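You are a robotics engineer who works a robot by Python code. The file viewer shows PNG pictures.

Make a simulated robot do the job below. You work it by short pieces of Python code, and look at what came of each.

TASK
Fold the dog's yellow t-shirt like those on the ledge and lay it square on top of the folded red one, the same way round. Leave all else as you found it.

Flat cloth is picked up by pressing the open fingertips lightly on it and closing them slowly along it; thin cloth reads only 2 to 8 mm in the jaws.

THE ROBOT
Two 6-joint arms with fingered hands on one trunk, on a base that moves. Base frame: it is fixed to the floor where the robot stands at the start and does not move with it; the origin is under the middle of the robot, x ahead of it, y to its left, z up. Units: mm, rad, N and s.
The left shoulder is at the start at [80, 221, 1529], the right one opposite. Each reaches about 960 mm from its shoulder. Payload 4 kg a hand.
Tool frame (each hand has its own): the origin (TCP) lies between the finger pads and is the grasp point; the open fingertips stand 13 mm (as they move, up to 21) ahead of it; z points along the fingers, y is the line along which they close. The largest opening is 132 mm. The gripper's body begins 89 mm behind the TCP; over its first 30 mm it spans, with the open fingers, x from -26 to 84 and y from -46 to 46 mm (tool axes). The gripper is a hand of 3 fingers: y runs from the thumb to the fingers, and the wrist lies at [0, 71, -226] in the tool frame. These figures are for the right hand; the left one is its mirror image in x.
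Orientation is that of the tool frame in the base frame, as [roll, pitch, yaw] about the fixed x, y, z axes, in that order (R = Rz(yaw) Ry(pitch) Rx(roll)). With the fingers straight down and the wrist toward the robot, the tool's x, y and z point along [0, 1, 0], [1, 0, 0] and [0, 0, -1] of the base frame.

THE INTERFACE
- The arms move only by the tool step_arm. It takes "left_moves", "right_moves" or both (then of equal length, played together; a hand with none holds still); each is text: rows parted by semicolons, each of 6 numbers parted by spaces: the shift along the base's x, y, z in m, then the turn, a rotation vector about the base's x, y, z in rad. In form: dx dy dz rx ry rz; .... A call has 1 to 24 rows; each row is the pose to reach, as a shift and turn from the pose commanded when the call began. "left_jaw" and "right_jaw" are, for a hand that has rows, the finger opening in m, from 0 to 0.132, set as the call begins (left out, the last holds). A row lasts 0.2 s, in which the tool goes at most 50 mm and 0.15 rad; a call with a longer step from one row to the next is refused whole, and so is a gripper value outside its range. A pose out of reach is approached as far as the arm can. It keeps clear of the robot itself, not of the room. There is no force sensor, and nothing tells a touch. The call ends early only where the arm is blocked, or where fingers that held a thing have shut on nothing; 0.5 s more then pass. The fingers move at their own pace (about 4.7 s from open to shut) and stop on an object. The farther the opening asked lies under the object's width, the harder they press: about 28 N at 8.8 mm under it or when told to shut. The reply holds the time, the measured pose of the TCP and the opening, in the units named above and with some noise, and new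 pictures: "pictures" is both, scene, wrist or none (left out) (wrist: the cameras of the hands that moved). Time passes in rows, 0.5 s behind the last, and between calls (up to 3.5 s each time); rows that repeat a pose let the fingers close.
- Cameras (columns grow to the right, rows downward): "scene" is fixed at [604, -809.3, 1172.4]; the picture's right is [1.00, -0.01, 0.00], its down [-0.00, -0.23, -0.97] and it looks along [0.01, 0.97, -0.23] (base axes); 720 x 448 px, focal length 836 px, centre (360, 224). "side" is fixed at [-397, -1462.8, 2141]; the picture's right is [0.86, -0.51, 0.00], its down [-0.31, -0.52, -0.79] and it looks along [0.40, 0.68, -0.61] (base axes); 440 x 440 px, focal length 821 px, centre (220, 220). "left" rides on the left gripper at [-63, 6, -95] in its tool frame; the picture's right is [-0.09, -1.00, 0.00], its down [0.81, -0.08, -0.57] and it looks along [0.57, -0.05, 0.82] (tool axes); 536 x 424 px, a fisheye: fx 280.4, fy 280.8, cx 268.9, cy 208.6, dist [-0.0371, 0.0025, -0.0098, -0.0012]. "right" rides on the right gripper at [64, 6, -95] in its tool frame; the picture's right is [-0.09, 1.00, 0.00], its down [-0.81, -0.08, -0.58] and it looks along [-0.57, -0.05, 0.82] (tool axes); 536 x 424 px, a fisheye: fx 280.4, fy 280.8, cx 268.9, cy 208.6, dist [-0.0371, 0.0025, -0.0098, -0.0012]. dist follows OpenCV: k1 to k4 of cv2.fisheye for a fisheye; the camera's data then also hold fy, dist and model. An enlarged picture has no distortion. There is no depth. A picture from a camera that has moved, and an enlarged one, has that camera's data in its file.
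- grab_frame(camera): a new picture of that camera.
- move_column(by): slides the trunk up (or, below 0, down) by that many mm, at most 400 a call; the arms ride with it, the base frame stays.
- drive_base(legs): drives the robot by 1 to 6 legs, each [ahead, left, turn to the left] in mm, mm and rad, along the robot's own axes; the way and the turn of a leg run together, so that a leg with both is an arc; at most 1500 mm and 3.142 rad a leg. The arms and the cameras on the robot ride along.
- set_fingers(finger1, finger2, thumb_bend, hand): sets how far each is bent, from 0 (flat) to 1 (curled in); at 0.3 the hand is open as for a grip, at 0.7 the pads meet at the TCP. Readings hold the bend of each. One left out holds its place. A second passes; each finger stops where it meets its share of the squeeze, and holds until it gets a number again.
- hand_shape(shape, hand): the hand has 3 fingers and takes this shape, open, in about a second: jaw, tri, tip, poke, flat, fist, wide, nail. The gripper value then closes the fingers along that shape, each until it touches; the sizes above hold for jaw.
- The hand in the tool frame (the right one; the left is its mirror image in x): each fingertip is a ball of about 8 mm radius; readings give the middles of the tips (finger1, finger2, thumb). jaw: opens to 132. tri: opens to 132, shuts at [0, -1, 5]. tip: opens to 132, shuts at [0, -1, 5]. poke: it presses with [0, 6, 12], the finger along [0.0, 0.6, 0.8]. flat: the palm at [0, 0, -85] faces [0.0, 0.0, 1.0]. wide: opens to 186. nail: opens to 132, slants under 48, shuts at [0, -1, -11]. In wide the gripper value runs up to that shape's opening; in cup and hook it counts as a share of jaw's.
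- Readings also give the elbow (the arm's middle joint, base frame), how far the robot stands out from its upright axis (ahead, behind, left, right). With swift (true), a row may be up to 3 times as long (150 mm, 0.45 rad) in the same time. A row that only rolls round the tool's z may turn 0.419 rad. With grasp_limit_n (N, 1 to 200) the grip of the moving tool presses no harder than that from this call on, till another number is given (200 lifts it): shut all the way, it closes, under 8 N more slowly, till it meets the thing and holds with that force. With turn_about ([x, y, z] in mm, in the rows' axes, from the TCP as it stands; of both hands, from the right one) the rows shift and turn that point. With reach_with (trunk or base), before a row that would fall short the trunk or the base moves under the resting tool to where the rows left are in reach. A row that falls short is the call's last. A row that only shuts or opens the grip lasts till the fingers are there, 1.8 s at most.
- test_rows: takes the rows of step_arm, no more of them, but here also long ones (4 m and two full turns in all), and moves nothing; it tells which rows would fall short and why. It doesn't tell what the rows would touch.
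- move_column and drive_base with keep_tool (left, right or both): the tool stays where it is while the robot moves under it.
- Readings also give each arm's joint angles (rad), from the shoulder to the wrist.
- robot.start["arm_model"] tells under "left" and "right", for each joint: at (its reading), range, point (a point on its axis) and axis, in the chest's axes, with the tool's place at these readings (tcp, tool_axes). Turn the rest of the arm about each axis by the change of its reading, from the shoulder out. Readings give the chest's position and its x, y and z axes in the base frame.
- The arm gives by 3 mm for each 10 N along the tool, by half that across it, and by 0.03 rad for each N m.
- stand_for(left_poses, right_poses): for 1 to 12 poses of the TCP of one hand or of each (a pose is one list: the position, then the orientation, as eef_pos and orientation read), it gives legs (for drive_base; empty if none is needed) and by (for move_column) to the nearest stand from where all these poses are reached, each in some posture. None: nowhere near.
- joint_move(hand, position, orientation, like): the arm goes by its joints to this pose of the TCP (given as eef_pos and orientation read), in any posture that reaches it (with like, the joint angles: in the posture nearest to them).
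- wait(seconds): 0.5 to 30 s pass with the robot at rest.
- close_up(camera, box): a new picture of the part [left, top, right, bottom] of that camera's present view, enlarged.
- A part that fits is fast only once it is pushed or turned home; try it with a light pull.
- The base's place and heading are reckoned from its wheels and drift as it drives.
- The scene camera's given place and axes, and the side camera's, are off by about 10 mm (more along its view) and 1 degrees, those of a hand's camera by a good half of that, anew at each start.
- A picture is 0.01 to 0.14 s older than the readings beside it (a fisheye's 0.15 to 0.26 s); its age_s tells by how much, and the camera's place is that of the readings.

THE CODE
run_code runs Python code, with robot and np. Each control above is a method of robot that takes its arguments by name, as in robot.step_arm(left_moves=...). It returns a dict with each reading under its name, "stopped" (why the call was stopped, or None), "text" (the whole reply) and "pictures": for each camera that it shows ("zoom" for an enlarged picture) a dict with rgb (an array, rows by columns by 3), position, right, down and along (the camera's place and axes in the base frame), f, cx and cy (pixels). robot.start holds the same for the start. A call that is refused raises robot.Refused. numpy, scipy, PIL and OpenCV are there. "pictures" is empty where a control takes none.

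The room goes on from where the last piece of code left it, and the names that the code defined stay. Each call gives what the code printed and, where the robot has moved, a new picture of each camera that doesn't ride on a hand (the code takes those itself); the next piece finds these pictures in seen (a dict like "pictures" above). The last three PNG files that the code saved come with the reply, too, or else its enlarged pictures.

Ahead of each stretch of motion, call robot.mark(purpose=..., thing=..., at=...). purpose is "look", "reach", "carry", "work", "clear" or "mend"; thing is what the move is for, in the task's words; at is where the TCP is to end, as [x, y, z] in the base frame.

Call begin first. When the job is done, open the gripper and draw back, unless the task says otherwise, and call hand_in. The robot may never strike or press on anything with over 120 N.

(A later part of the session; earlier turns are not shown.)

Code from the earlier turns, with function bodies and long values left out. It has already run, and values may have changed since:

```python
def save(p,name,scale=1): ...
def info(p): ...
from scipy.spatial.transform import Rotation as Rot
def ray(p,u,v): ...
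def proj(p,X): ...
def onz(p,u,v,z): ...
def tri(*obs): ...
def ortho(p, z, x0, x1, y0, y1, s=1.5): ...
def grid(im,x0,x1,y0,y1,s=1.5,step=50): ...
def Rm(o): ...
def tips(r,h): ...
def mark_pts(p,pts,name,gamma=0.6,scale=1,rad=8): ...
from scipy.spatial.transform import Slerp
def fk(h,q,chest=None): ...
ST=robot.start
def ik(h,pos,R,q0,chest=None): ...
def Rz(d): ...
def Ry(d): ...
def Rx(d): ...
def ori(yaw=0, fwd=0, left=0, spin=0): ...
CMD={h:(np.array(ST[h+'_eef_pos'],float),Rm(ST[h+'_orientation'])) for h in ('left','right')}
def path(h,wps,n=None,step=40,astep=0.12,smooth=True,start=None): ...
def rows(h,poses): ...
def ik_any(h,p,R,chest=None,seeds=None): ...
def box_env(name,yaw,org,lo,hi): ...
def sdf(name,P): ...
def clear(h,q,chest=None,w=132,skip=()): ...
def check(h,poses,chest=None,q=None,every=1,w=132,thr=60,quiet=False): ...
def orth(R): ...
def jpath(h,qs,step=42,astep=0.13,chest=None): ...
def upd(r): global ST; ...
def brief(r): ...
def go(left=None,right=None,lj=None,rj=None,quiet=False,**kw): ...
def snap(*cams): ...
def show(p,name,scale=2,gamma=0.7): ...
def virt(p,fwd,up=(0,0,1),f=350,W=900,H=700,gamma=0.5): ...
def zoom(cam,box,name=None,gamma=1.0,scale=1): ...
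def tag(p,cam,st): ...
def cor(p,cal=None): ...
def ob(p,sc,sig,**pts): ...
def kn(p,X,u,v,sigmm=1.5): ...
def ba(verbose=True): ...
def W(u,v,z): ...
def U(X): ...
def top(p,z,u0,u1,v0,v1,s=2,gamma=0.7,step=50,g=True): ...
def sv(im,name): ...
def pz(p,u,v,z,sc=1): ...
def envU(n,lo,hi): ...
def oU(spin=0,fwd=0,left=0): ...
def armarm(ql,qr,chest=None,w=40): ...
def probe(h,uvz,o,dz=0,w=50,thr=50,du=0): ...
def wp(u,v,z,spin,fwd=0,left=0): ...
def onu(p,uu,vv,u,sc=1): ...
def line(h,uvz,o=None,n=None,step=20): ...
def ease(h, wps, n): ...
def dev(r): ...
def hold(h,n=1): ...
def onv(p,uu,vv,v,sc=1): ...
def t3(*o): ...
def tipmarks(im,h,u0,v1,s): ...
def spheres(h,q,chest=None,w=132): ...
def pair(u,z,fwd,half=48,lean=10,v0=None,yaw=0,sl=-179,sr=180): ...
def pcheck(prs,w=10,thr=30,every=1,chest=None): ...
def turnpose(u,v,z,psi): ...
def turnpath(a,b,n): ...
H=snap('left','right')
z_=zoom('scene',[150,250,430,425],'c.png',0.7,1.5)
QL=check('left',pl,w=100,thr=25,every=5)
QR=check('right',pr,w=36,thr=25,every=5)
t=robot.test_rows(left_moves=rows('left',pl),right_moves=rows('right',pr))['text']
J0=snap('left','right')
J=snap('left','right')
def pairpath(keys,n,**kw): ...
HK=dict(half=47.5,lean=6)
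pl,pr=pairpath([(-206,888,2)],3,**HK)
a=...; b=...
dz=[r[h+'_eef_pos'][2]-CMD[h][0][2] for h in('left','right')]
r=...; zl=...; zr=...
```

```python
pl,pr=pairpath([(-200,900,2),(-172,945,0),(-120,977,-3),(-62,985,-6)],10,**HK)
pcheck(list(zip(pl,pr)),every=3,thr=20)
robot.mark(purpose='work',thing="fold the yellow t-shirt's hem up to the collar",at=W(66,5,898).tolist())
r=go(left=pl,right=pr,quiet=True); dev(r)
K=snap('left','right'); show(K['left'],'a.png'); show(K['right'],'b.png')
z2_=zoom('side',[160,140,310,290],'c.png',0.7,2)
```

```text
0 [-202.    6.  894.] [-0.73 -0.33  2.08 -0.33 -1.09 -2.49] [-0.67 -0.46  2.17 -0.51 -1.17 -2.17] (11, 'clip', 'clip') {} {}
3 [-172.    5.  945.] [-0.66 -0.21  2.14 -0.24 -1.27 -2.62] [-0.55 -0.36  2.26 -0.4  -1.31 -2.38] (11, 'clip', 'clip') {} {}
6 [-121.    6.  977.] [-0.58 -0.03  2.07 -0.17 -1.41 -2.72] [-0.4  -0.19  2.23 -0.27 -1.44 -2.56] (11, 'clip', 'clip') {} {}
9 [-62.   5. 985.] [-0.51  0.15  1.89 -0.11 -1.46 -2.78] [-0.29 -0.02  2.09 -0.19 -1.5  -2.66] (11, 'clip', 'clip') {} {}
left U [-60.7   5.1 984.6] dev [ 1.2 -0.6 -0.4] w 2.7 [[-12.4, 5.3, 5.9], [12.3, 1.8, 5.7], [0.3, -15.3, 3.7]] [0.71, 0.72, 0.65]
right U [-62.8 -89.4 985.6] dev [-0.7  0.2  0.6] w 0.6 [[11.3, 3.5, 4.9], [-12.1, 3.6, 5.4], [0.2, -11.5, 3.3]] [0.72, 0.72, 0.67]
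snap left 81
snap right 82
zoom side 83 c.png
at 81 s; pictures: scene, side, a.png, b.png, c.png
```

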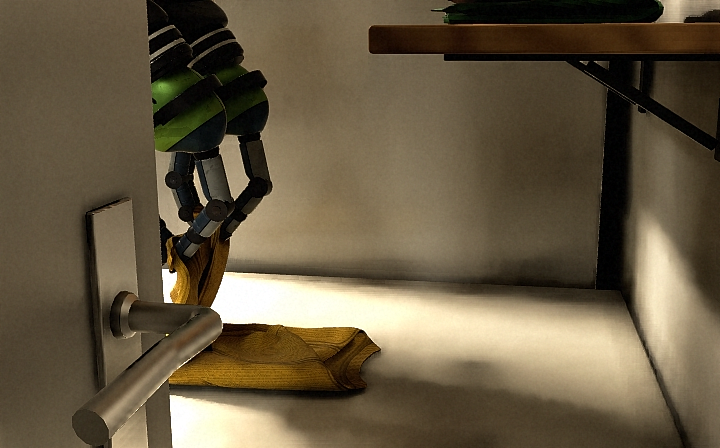

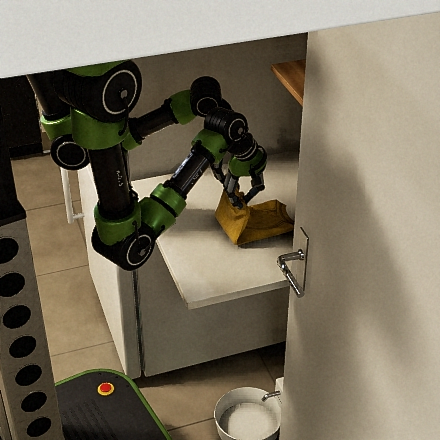

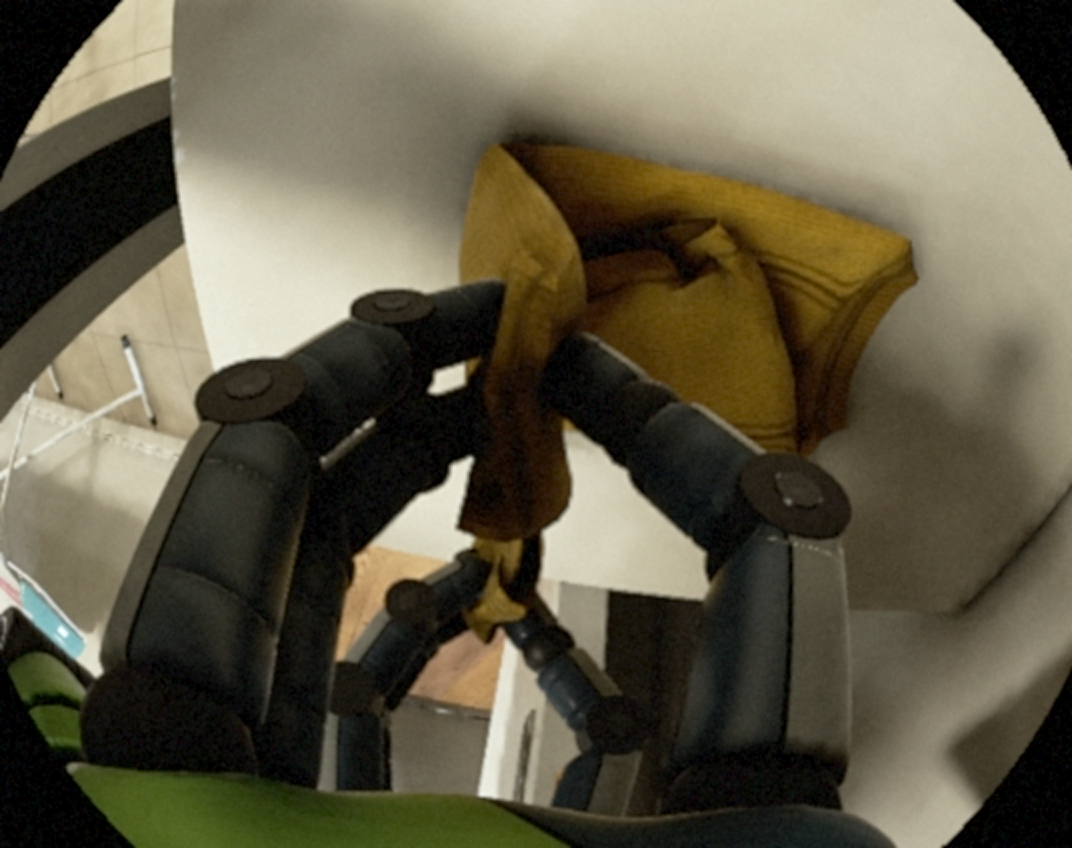

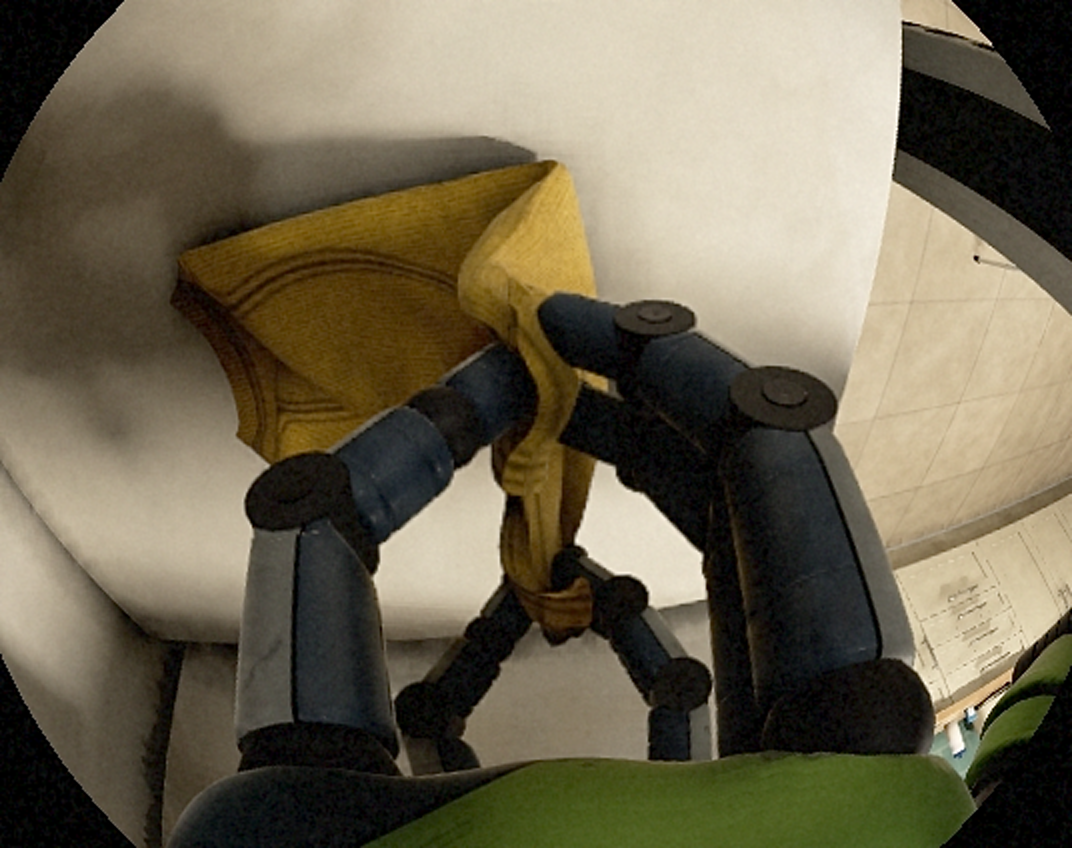

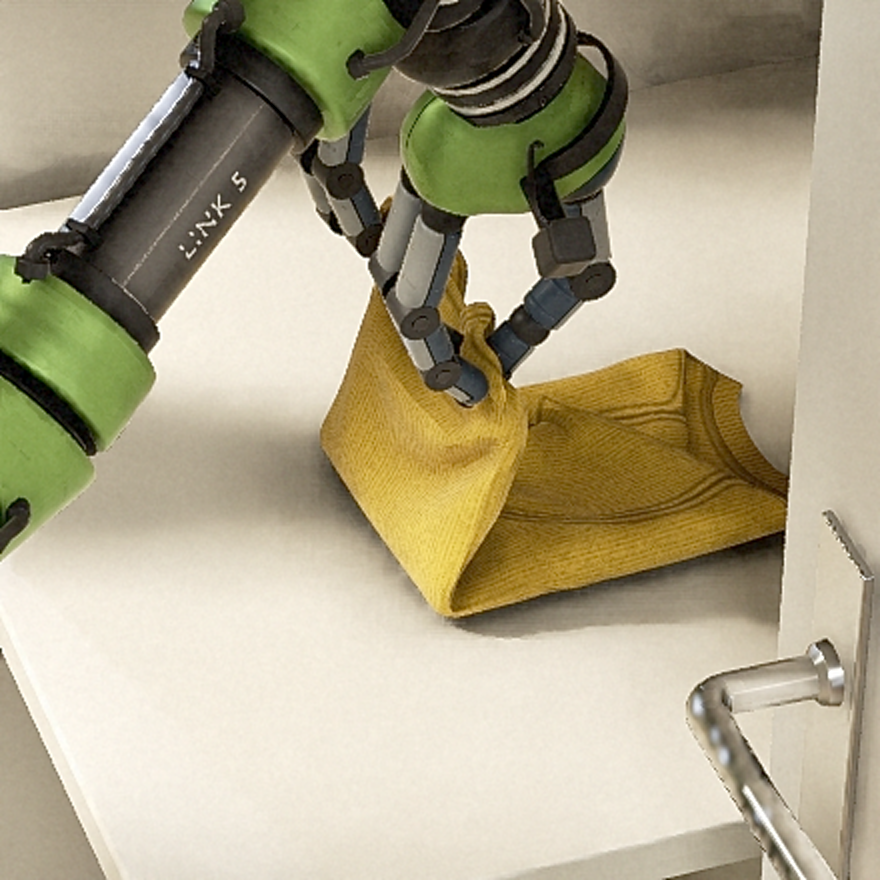

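```python
L,R_=K['left'],K['right']
print('hingeR',t3((R_,556,161,2),(z2_,448,615,2)),'hingeL',t3((L,497,145,2),(z2_,321,433,2)))
SS=tag(seen['scene'],'scene',ST)
print('tipL',t3((L,918,279,2),(z2_,741,385,2),(R_,236,437,2),(SS,381,349,1)),'tipR',t3((R_,169,300,2),(L,847,428,2),(SS,367,385,1)))
print('shL',t3((L,910,240,2),(z2_,682,350,2)),'shR',pz(R_,177,258,878,2))
zl=zoom('left',[200,220,320,340]); zr=zoom('right',[210,220,330,340])
sv(np.hstack([mark_pts(zl,[],None,0.5),mark_pts(zr,[],None,0.5)]),'a.png')
z_=zoom('scene',[140,190,260,330],'b.png',0.6,1.5)
```

```text
hingeR (array([ -79.2, -109.2,  870.4]), [0.7, 0.7]) hingeL (array([-86.4,  26.4, 872.4]), [0.6, 0.6])
tipL (array([107.5,   8.3, 863.3]), [1.0, 0.4, 0.9, 0.7]) tipR (array([107.3, -82.3, 865. ]), [0.2, 1.0, 0.8])
shL (array([ 86.2,  27.8, 874.3]), [0.1, 0.1]) shR [  84.6 -105.4  878. ]
zoom left 84 None
zoom right 85 None
zoom scene 86 b.png
at 81 s; pictures: a.png, b.png
```

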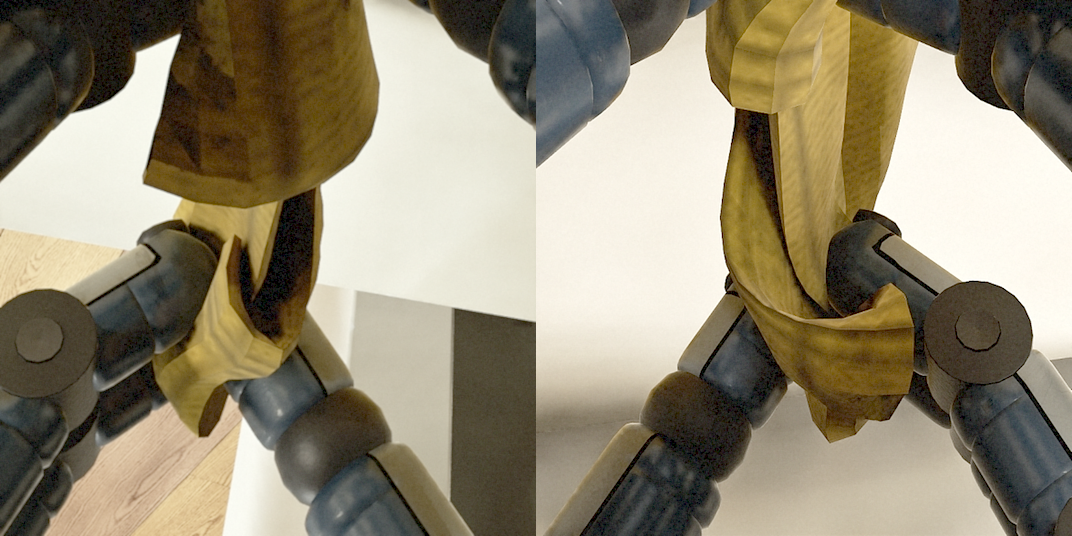

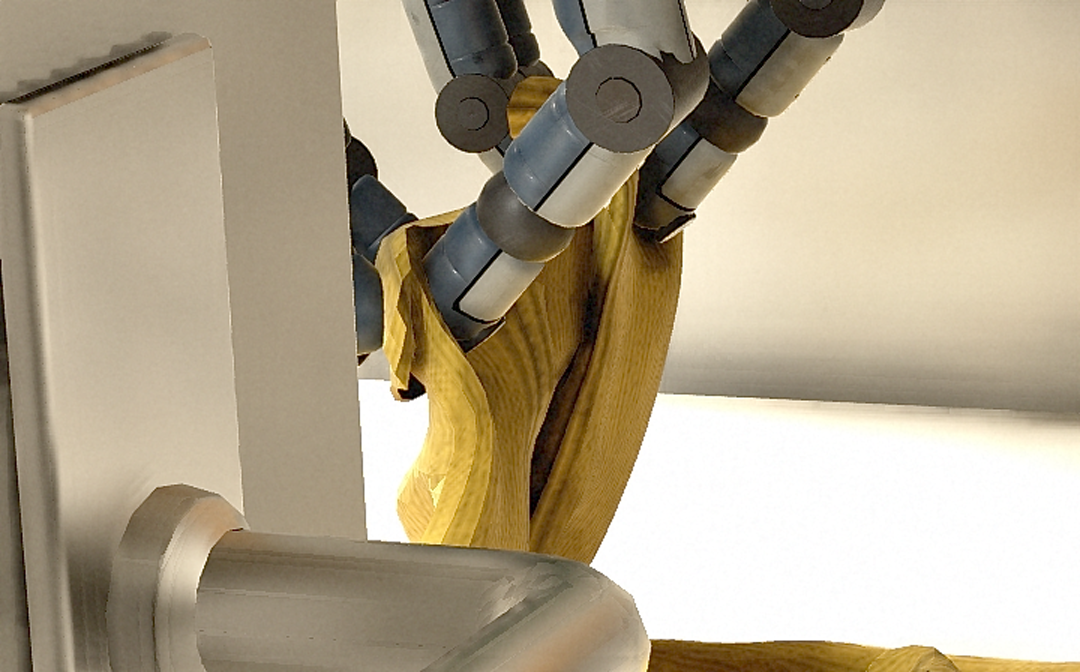

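```python
pl,pr=pairpath([(-35,997,-8),(12,978,-12),(48,938,-15)],8,**HK)
pcheck(list(zip(pl,pr)),every=3,thr=25)
r=go(left=pl,right=pr,quiet=True); dev(r)
K=snap('left','right'); 
z2_=zoom('side',[160,140,310,290],'c.png',0.7,2)
z_=zoom('scene',[160,250,420,420],'b.png',0.6,1.5)
sv(np.hstack([mark_pts(K['left'],[],None,0.6,1.5),mark_pts(K['right'],[],None,0.6,1.5)]),'a.png')
```

```text
0 [-47.   5. 994.] [-0.5   0.2   1.86 -0.1  -1.49 -2.79] [-0.27  0.04  2.07 -0.17 -1.54 -2.69] (11, 'clip', 'clip') {} {}
3 [  1.   5. 985.] [-0.46  0.35  1.63 -0.06 -1.47 -2.82] [-0.2   0.17  1.88 -0.11 -1.54 -2.73] (11, 'clip', 'clip') {} {}
6 [ 38.   6. 953.] [-0.44  0.46  1.36 -0.04 -1.37 -2.83] [-0.16  0.27  1.65 -0.07 -1.46 -2.75] (11, 'clip', 'clip') {} {}
7 [ 48.   5. 938.] [-0.43  0.49  1.27 -0.04 -1.32 -2.83] [-0.15  0.29  1.57 -0.07 -1.42 -2.76] (11, 'clip', 'clip') {} {}
left U [ 48.5   5.4 937.6] dev [ 0.5 -0.2 -0.4] w 2.7 [[-12.4, 5.3, 5.9], [12.3, 1.8, 5.7], [0.5, -14.9, 3.3]] [0.71, 0.72, 0.65]
right U [ 47.3 -88.8 939. ] dev [-0.6  0.8  1. ] w 0.6 [[11.3, 3.5, 4.9], [-12.1, 3.6, 5.4], [0.2, -11.5, 3.3]] [0.71, 0.72, 0.68]
snap left 87
snap right 88
zoom side 89 c.png
zoom scene 90 b.png
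at 83 s; pictures: scene, side, c.png, b.png, a.png
```

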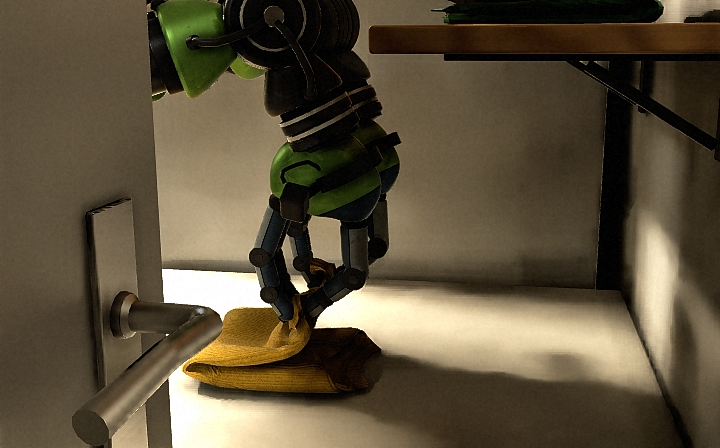

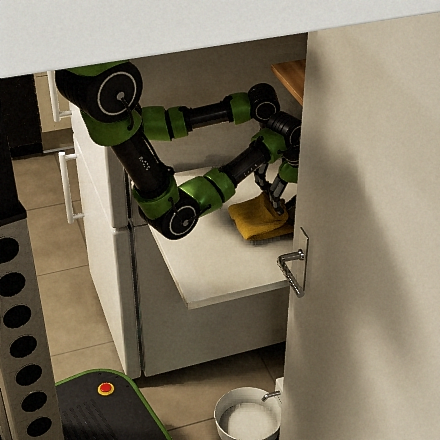

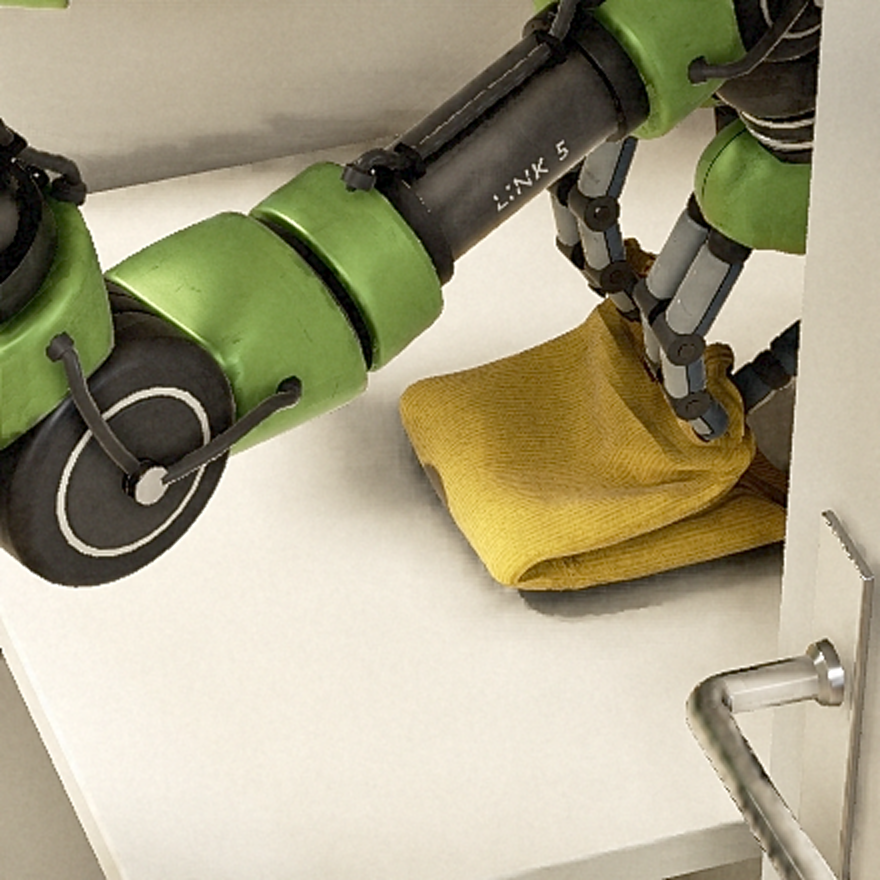

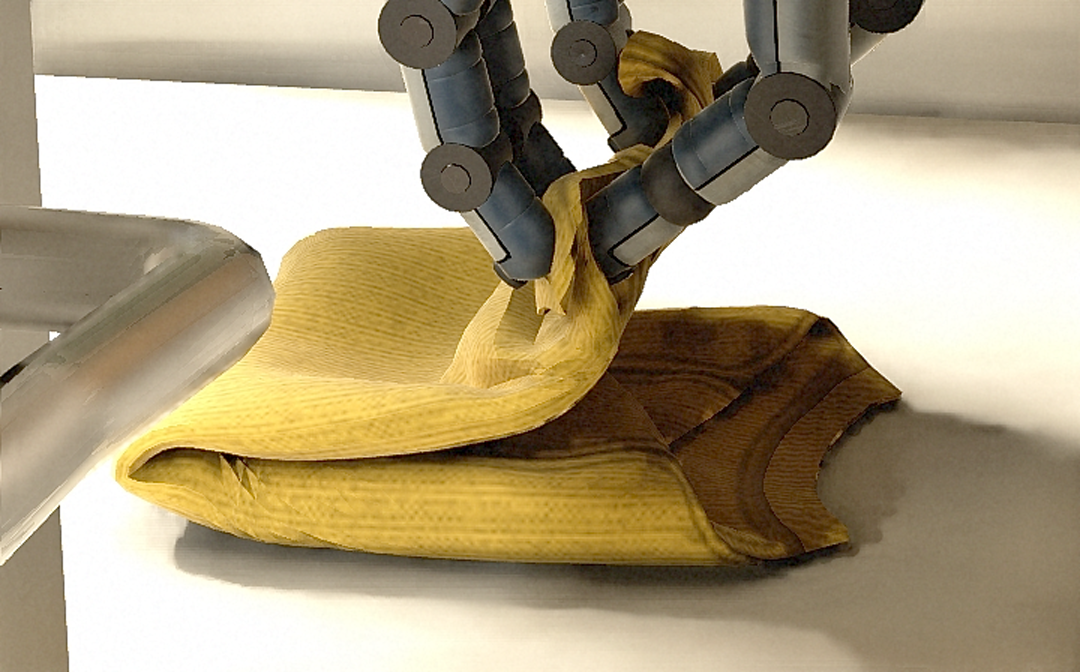

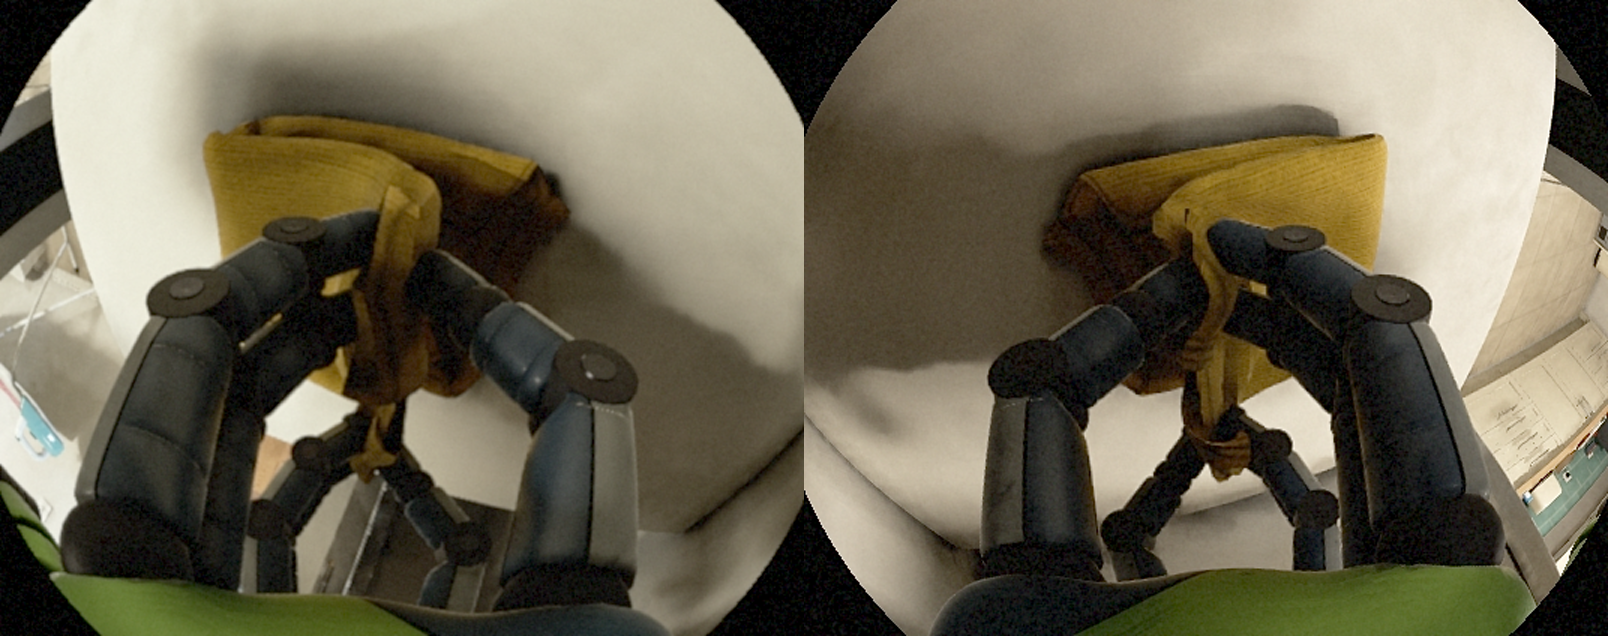

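```python
L,R_=K['left'],K['right']
print('hingeR',t3((R_,1384-804,138,1.5),(z2_,503,582,2),(z_,116,472,1.5)),'hingeL',t3((L,206,140,1.5),(z2_,400,402,2)))
print('tipL',t3((L,570,211,1.5),(z_,901,395,1.5)),'tipR',t3((R_,1043-804,245,1.5),(z_,848,542,1.5)))
print('profile',[onv(z_,a,b,-108,1.5) for a,b in [(116,472),(300,440),(450,420),(560,390),(610,330),(450,470),(450,558)]])
print('print side',pz(z2_,432,485,885,2))
```

```text
hingeR (array([ -52.6, -106.4,  879.2]), [0.8, 0.5, 1.0]) hingeL (array([-52.7,  20. , 885.7]), [0.5, 0.5])
tipL (array([107.7,   9.6, 862.5]), [0.2, 0.2]) tipR (array([109.2, -77.9, 862.2]), [1.2, 1.2])
profile [array([ -50.9, -108. ,  879.9]), array([  -8.3, -108. ,  890.3]), array([  25.6, -108. ,  897.2]), array([  50.1, -108. ,  905.6]), array([  61.3, -108. ,  919.9]), array([  25.3, -108. ,  885.6]), array([  24.8, -108. ,  865. ])]
print side [-60.1 -40.9 885. ]
at 83 s; pictures: none, as the robot has not moved
```

```python
pl,pr=pairpath([(60,902,-15)],3,**HK)
r=go(left=pl,right=pr,quiet=True); dev(r)
z_=zoom('scene',[160,250,420,420],'a.png',0.6,1.5)
ks=[(62,902,-15),(65,902,-14),(70,902,-13),(76,902,-11),(83,901,-9),(91,901,-7),(100,900,-5),(110,900,-3),(120,900,-2),(124,908,-1),(118,930,0),(100,945,0)]
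prs=[pair(*k,**HK) for k in ks]; pcheck(prs,w=44,every=3,thr=25)
robot.mark(purpose='clear',thing="yellow t-shirt's hem",at=W(100,5,945).tolist())
r=go(left=[a for a,b in prs],right=[b for a,b in prs],lj=44,rj=44,quiet=True); dev(r)
K=snap('left','right'); 
z_=zoom('scene',[170,270,430,430],'b.png',0.6,1.5)
sv(np.hstack([mark_pts(K['left'],[],None,0.6,1.5),mark_pts(K['right'],[],None,0.6,1.5)]),'c.png')
```

```text
left U [ 61.2   5.4 900.9] dev [ 1.1 -0.4 -1.1] w 2.7 [[-12.4, 5.3, 5.9], [12.3, 1.8, 5.7], [0.5, -14.9, 3.3]] [0.71, 0.72, 0.65]
right U [ 59.1 -88.8 902.2] dev [-0.8  0.9  0.2] w 0.6 [[11.3, 3.5, 4.9], [-12.1, 3.6, 5.4], [0.2, -11.5, 3.3]] [0.71, 0.72, 0.68]
zoom scene 91 a.png
0 [ 62.   6. 902.] [-0.42  0.53  1.1  -0.03 -1.19 -2.83] [-0.14  0.31  1.44 -0.06 -1.31 -2.76] (11, 'clip', 'clip') {'ledge': (19, 'wrist5'), 'top': (23, 'finger')} {'ledge': (19, 'wrist5'), 'top': (23, 'finger')}
3 [ 76.   5. 902.] [-0.43  0.52  1.11 -0.05 -1.12 -2.83] [-0.14  0.31  1.45 -0.09 -1.24 -2.76] (11, 'clip', 'clip') {'ledge': (21, 'wrist5')} {'ledge': (21, 'wrist5')}
6 [100.   6. 900.] [-0.43  0.52  1.09 -0.08 -1.   -2.82] [-0.14  0.3   1.43 -0.12 -1.13 -2.75] (11, 'clip', 'clip') {'ledge': (23, 'wrist5')} {'ledge': (23, 'wrist5')}
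9 [124.   6. 908.] [-0.42  0.55  1.06 -0.1  -0.93 -2.82] [-0.14  0.33  1.41 -0.15 -1.06 -2.75] (11, 'clip', 'clip') {'ledge': (14, 'wrist5')} {'ledge': (14, 'wrist5')}
11 [100.   6. 945.] [-0.43  0.46  1.31 -0.1  -1.07 -2.82] [-0.16  0.27  1.6  -0.15 -1.18 -2.75] (11, 'clip', 'clip') {'ledge': (23, 'wrist')} {'ledge': (23, 'wrist')}
left U [100.    5.4 944.6] dev [-0.1 -0.1 -0.4] w 43.8 [[-11.9, 30.2, 4.3], [12.1, 29.6, 5.5], [0.4, -31.0, 4.4]] [0.57, 0.56, 0.57]
right U [ 98.9 -88.2 945.8] dev [-0.9  1.5  0.8] w 43.5 [[12.4, 30.5, 4.8], [-11.9, 30.3, 5.0], [0.5, -31.3, 4.5]] [0.57, 0.57, 0.57]
snap left 92
snap right 93
zoom scene 94 b.png
at 88 s; pictures: scene, side, a.png, b.png, c.png
```

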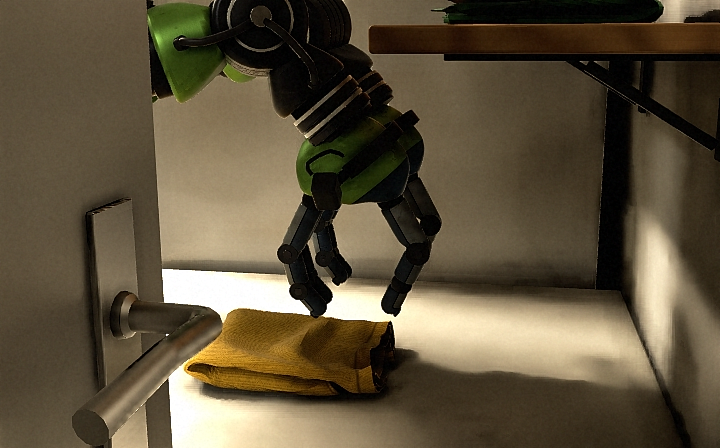

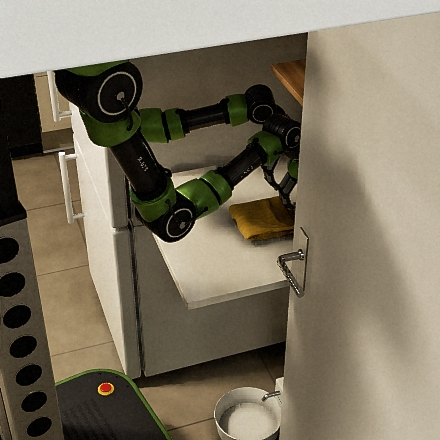

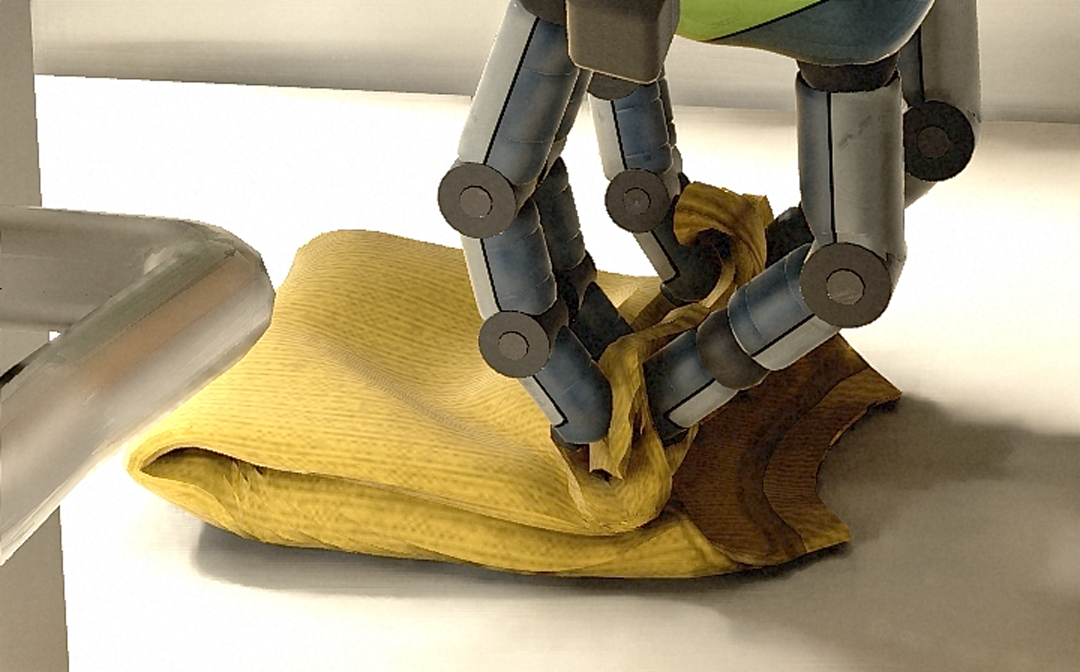

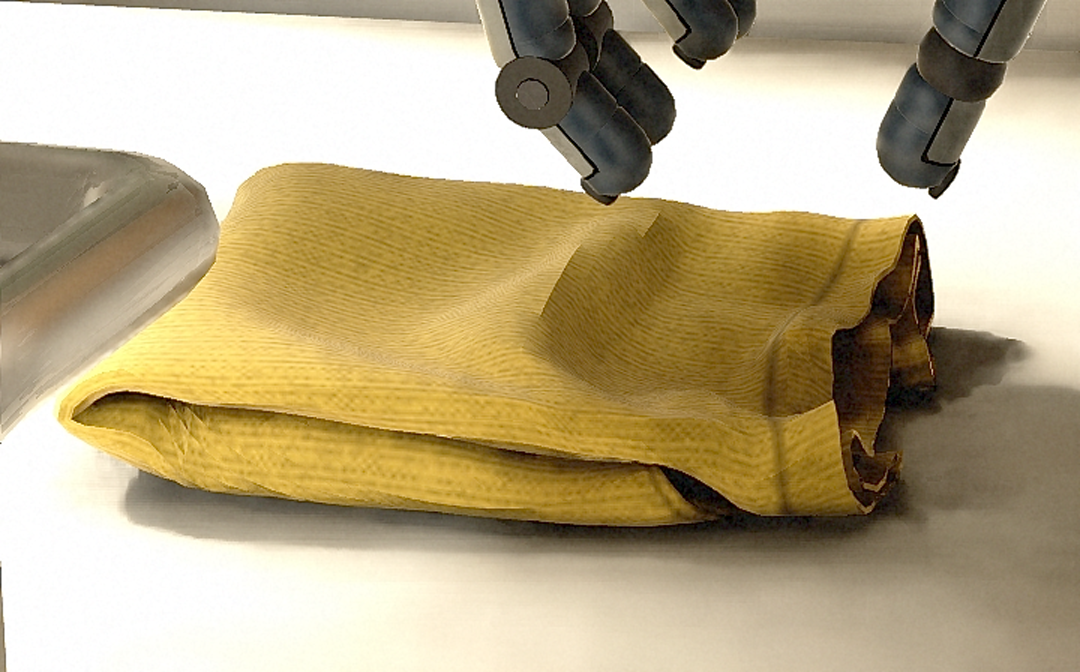

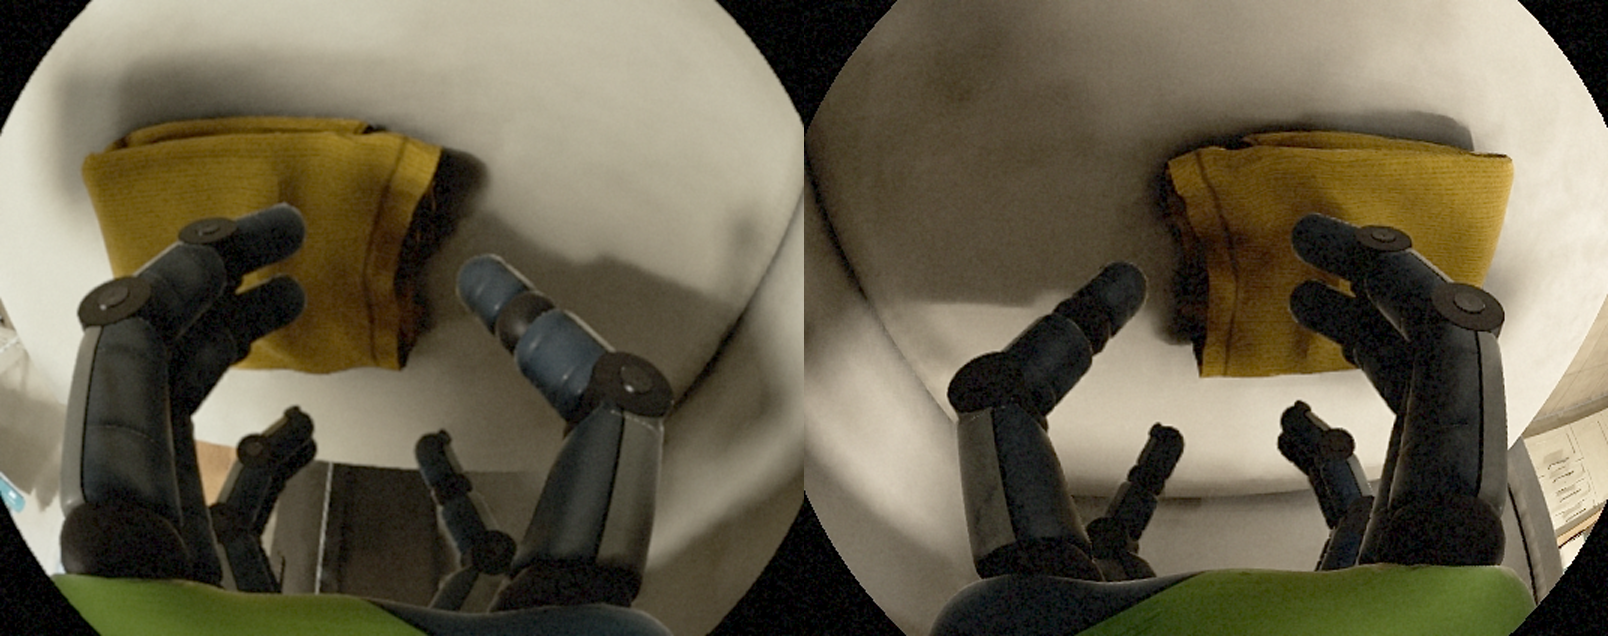

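```python
zl=zoom('left',[200,60,360,260]); zr=zoom('right',[190,70,350,270])
sv(np.hstack([mark_pts(zl,[],None,0.45,1.5),mark_pts(zr,[],None,0.45,1.5)]),'a.png')
sv(np.hstack([top(K['left'],880,-80,160,-150,70,3,0.5,20),top(K['right'],880,-80,160,-150,70,3,0.5,20)]),'b.png')
z3_=zoom('scene',[320,305,420,405],'c.png',0.4,1.5)
L,R_=K['left'],K['right']
print('hemL',t3((L,441,149,1.5),(R_,1200-804,376,1.5),(z_,914,215,1.5)),'hemR',t3((L,404,369,1.5),(R_,1170-804,160,1.5),(z_,868,513,1.5)))
print('hingeR',t3((R_,1511-804,156,1.5),(z_,57,415,1.5)),'shR',t3((R_,1243-804,141,1.5),(z_,660,467,1.5)))
```

```text
zoom left 95 None
zoom right 96 None
zoom scene 97 c.png
hemL (array([116.6,  25.6, 885.8]), [1.5, 2.2, 2.8]) hemR (array([ 119.1, -106.7,  873.9]), [3.3, 3.7, 4.5])
hingeR (array([ -49.8, -108.4,  880.4]), [0.1, 0.1]) shR (array([  83.1, -111.5,  879.7]), [3.2, 3.2])
at 88 s; pictures: a.png, b.png, c.png
```

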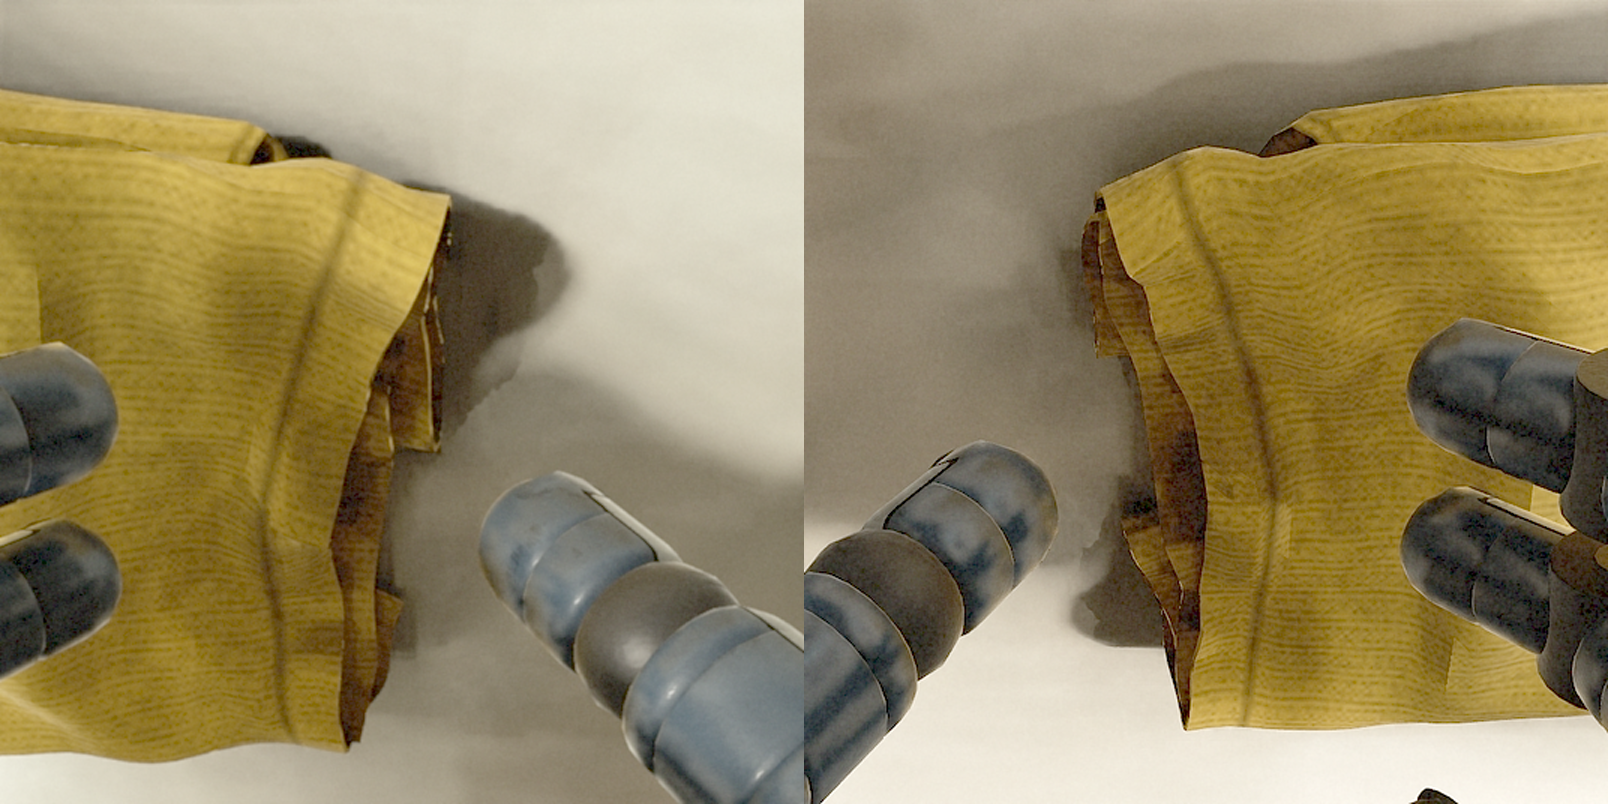

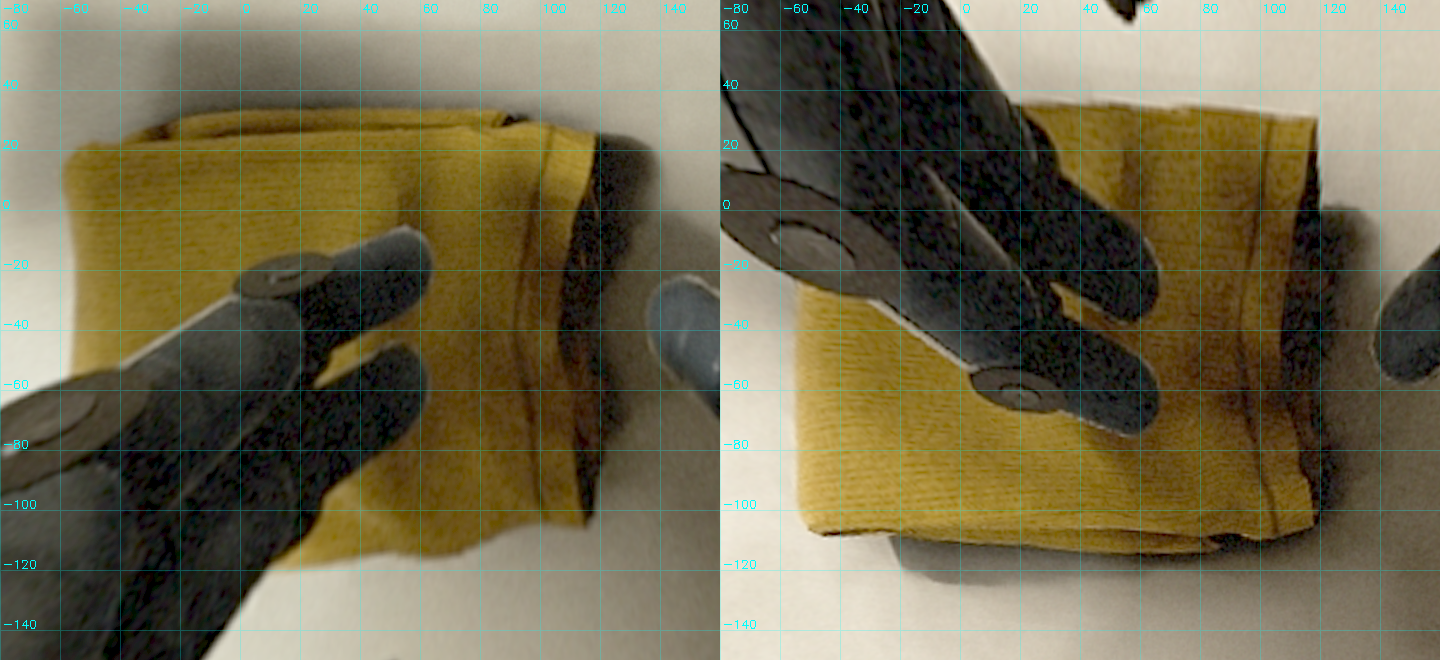

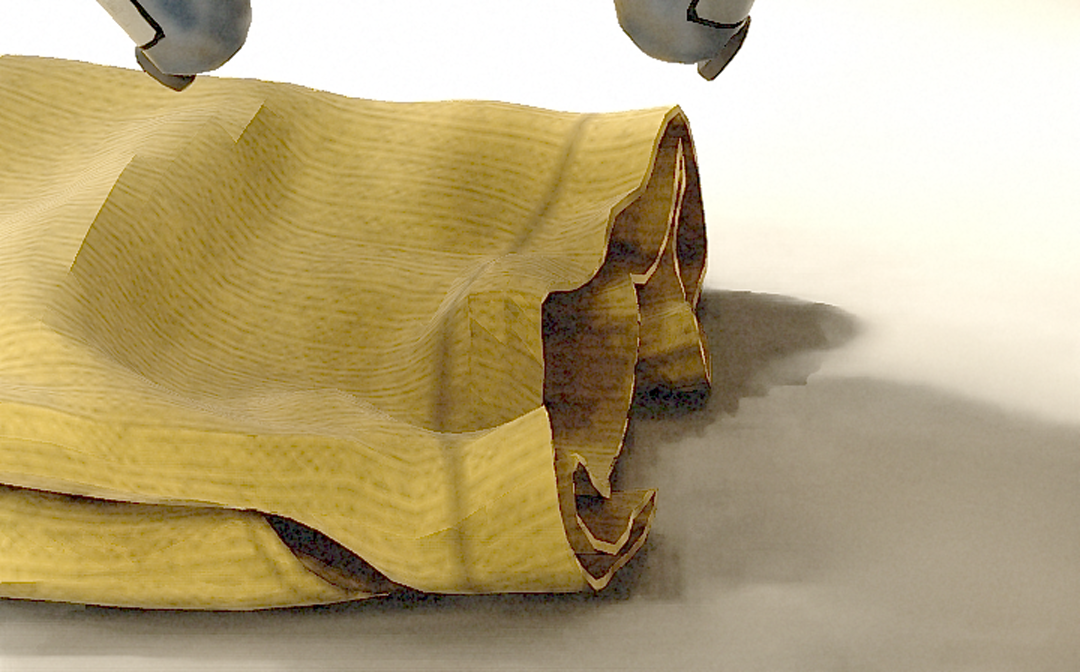

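```python
V0=-39.5; HK=dict(half=47,lean=6)
pl,pr=pairpath([(99,900,-5)],4,**HK)
for z in (890,882,876):
    a,b=pair(99,z,-6,**HK); pl.append(a);pr.append(b)
pcheck(list(zip(pl,pr)),w=57,every=3,thr=25)
robot.mark(purpose='reach',thing="folded yellow t-shirt, collar end",at=W(99,7,878).tolist())
r=go(left=pl,right=pr,lj=57,rj=57,quiet=True); dev(r)
z_=zoom('scene',[290,310,430,410],'b.png',0.45,1.5)
zl=zoom('left',[150,60,390,300]); zr=zoom('right',[150,60,390,300])
sv(np.hstack([mark_pts(zl,[],None,0.45,1.5),mark_pts(zr,[],None,0.45,1.5)]),'a.png')
```

```text
0 [100.   6. 934.] [-0.43  0.47  1.26 -0.1  -1.06 -2.82] [-0.16  0.27  1.56 -0.15 -1.17 -2.75] (11, 'clip', 'clip') {} {}
3 [ 99.   8. 900.] [-0.42  0.52  1.1  -0.08 -1.01 -2.83] [-0.15  0.3   1.43 -0.13 -1.13 -2.74] (10, 'clip', 'clip') {'ledge': (24, 'wrist5')} {'ledge': (24, 'wrist5')}
6 [ 99.   8. 876.] [-0.42  0.54  1.   -0.08 -0.94 -2.82] [-0.15  0.31  1.35 -0.12 -1.07 -2.74] (10, 'clip', 'clip') {'top': (1, 'finger')} {'top': (1, 'finger')}
left U [ 99.3   7.1 878.8] dev [ 0.2 -0.4  2.8] w 56.4 [[-12.2, 36.9, 5.3], [12.0, 36.0, 4.4], [0.5, -36.5, 4.1]] [0.52, 0.53, 0.53]
right U [ 97.3 -85.2 879. ] dev [-1.4  1.6  3. ] w 57.0 [[11.9, 37.0, 4.7], [-12.4, 36.1, 5.3], [-0.5, -38.5, 4.2]] [0.53, 0.53, 0.53]
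zoom scene 98 b.png
zoom left 99 None
zoom right 100 None
at 92 s; pictures: scene, side, b.png, a.png
```

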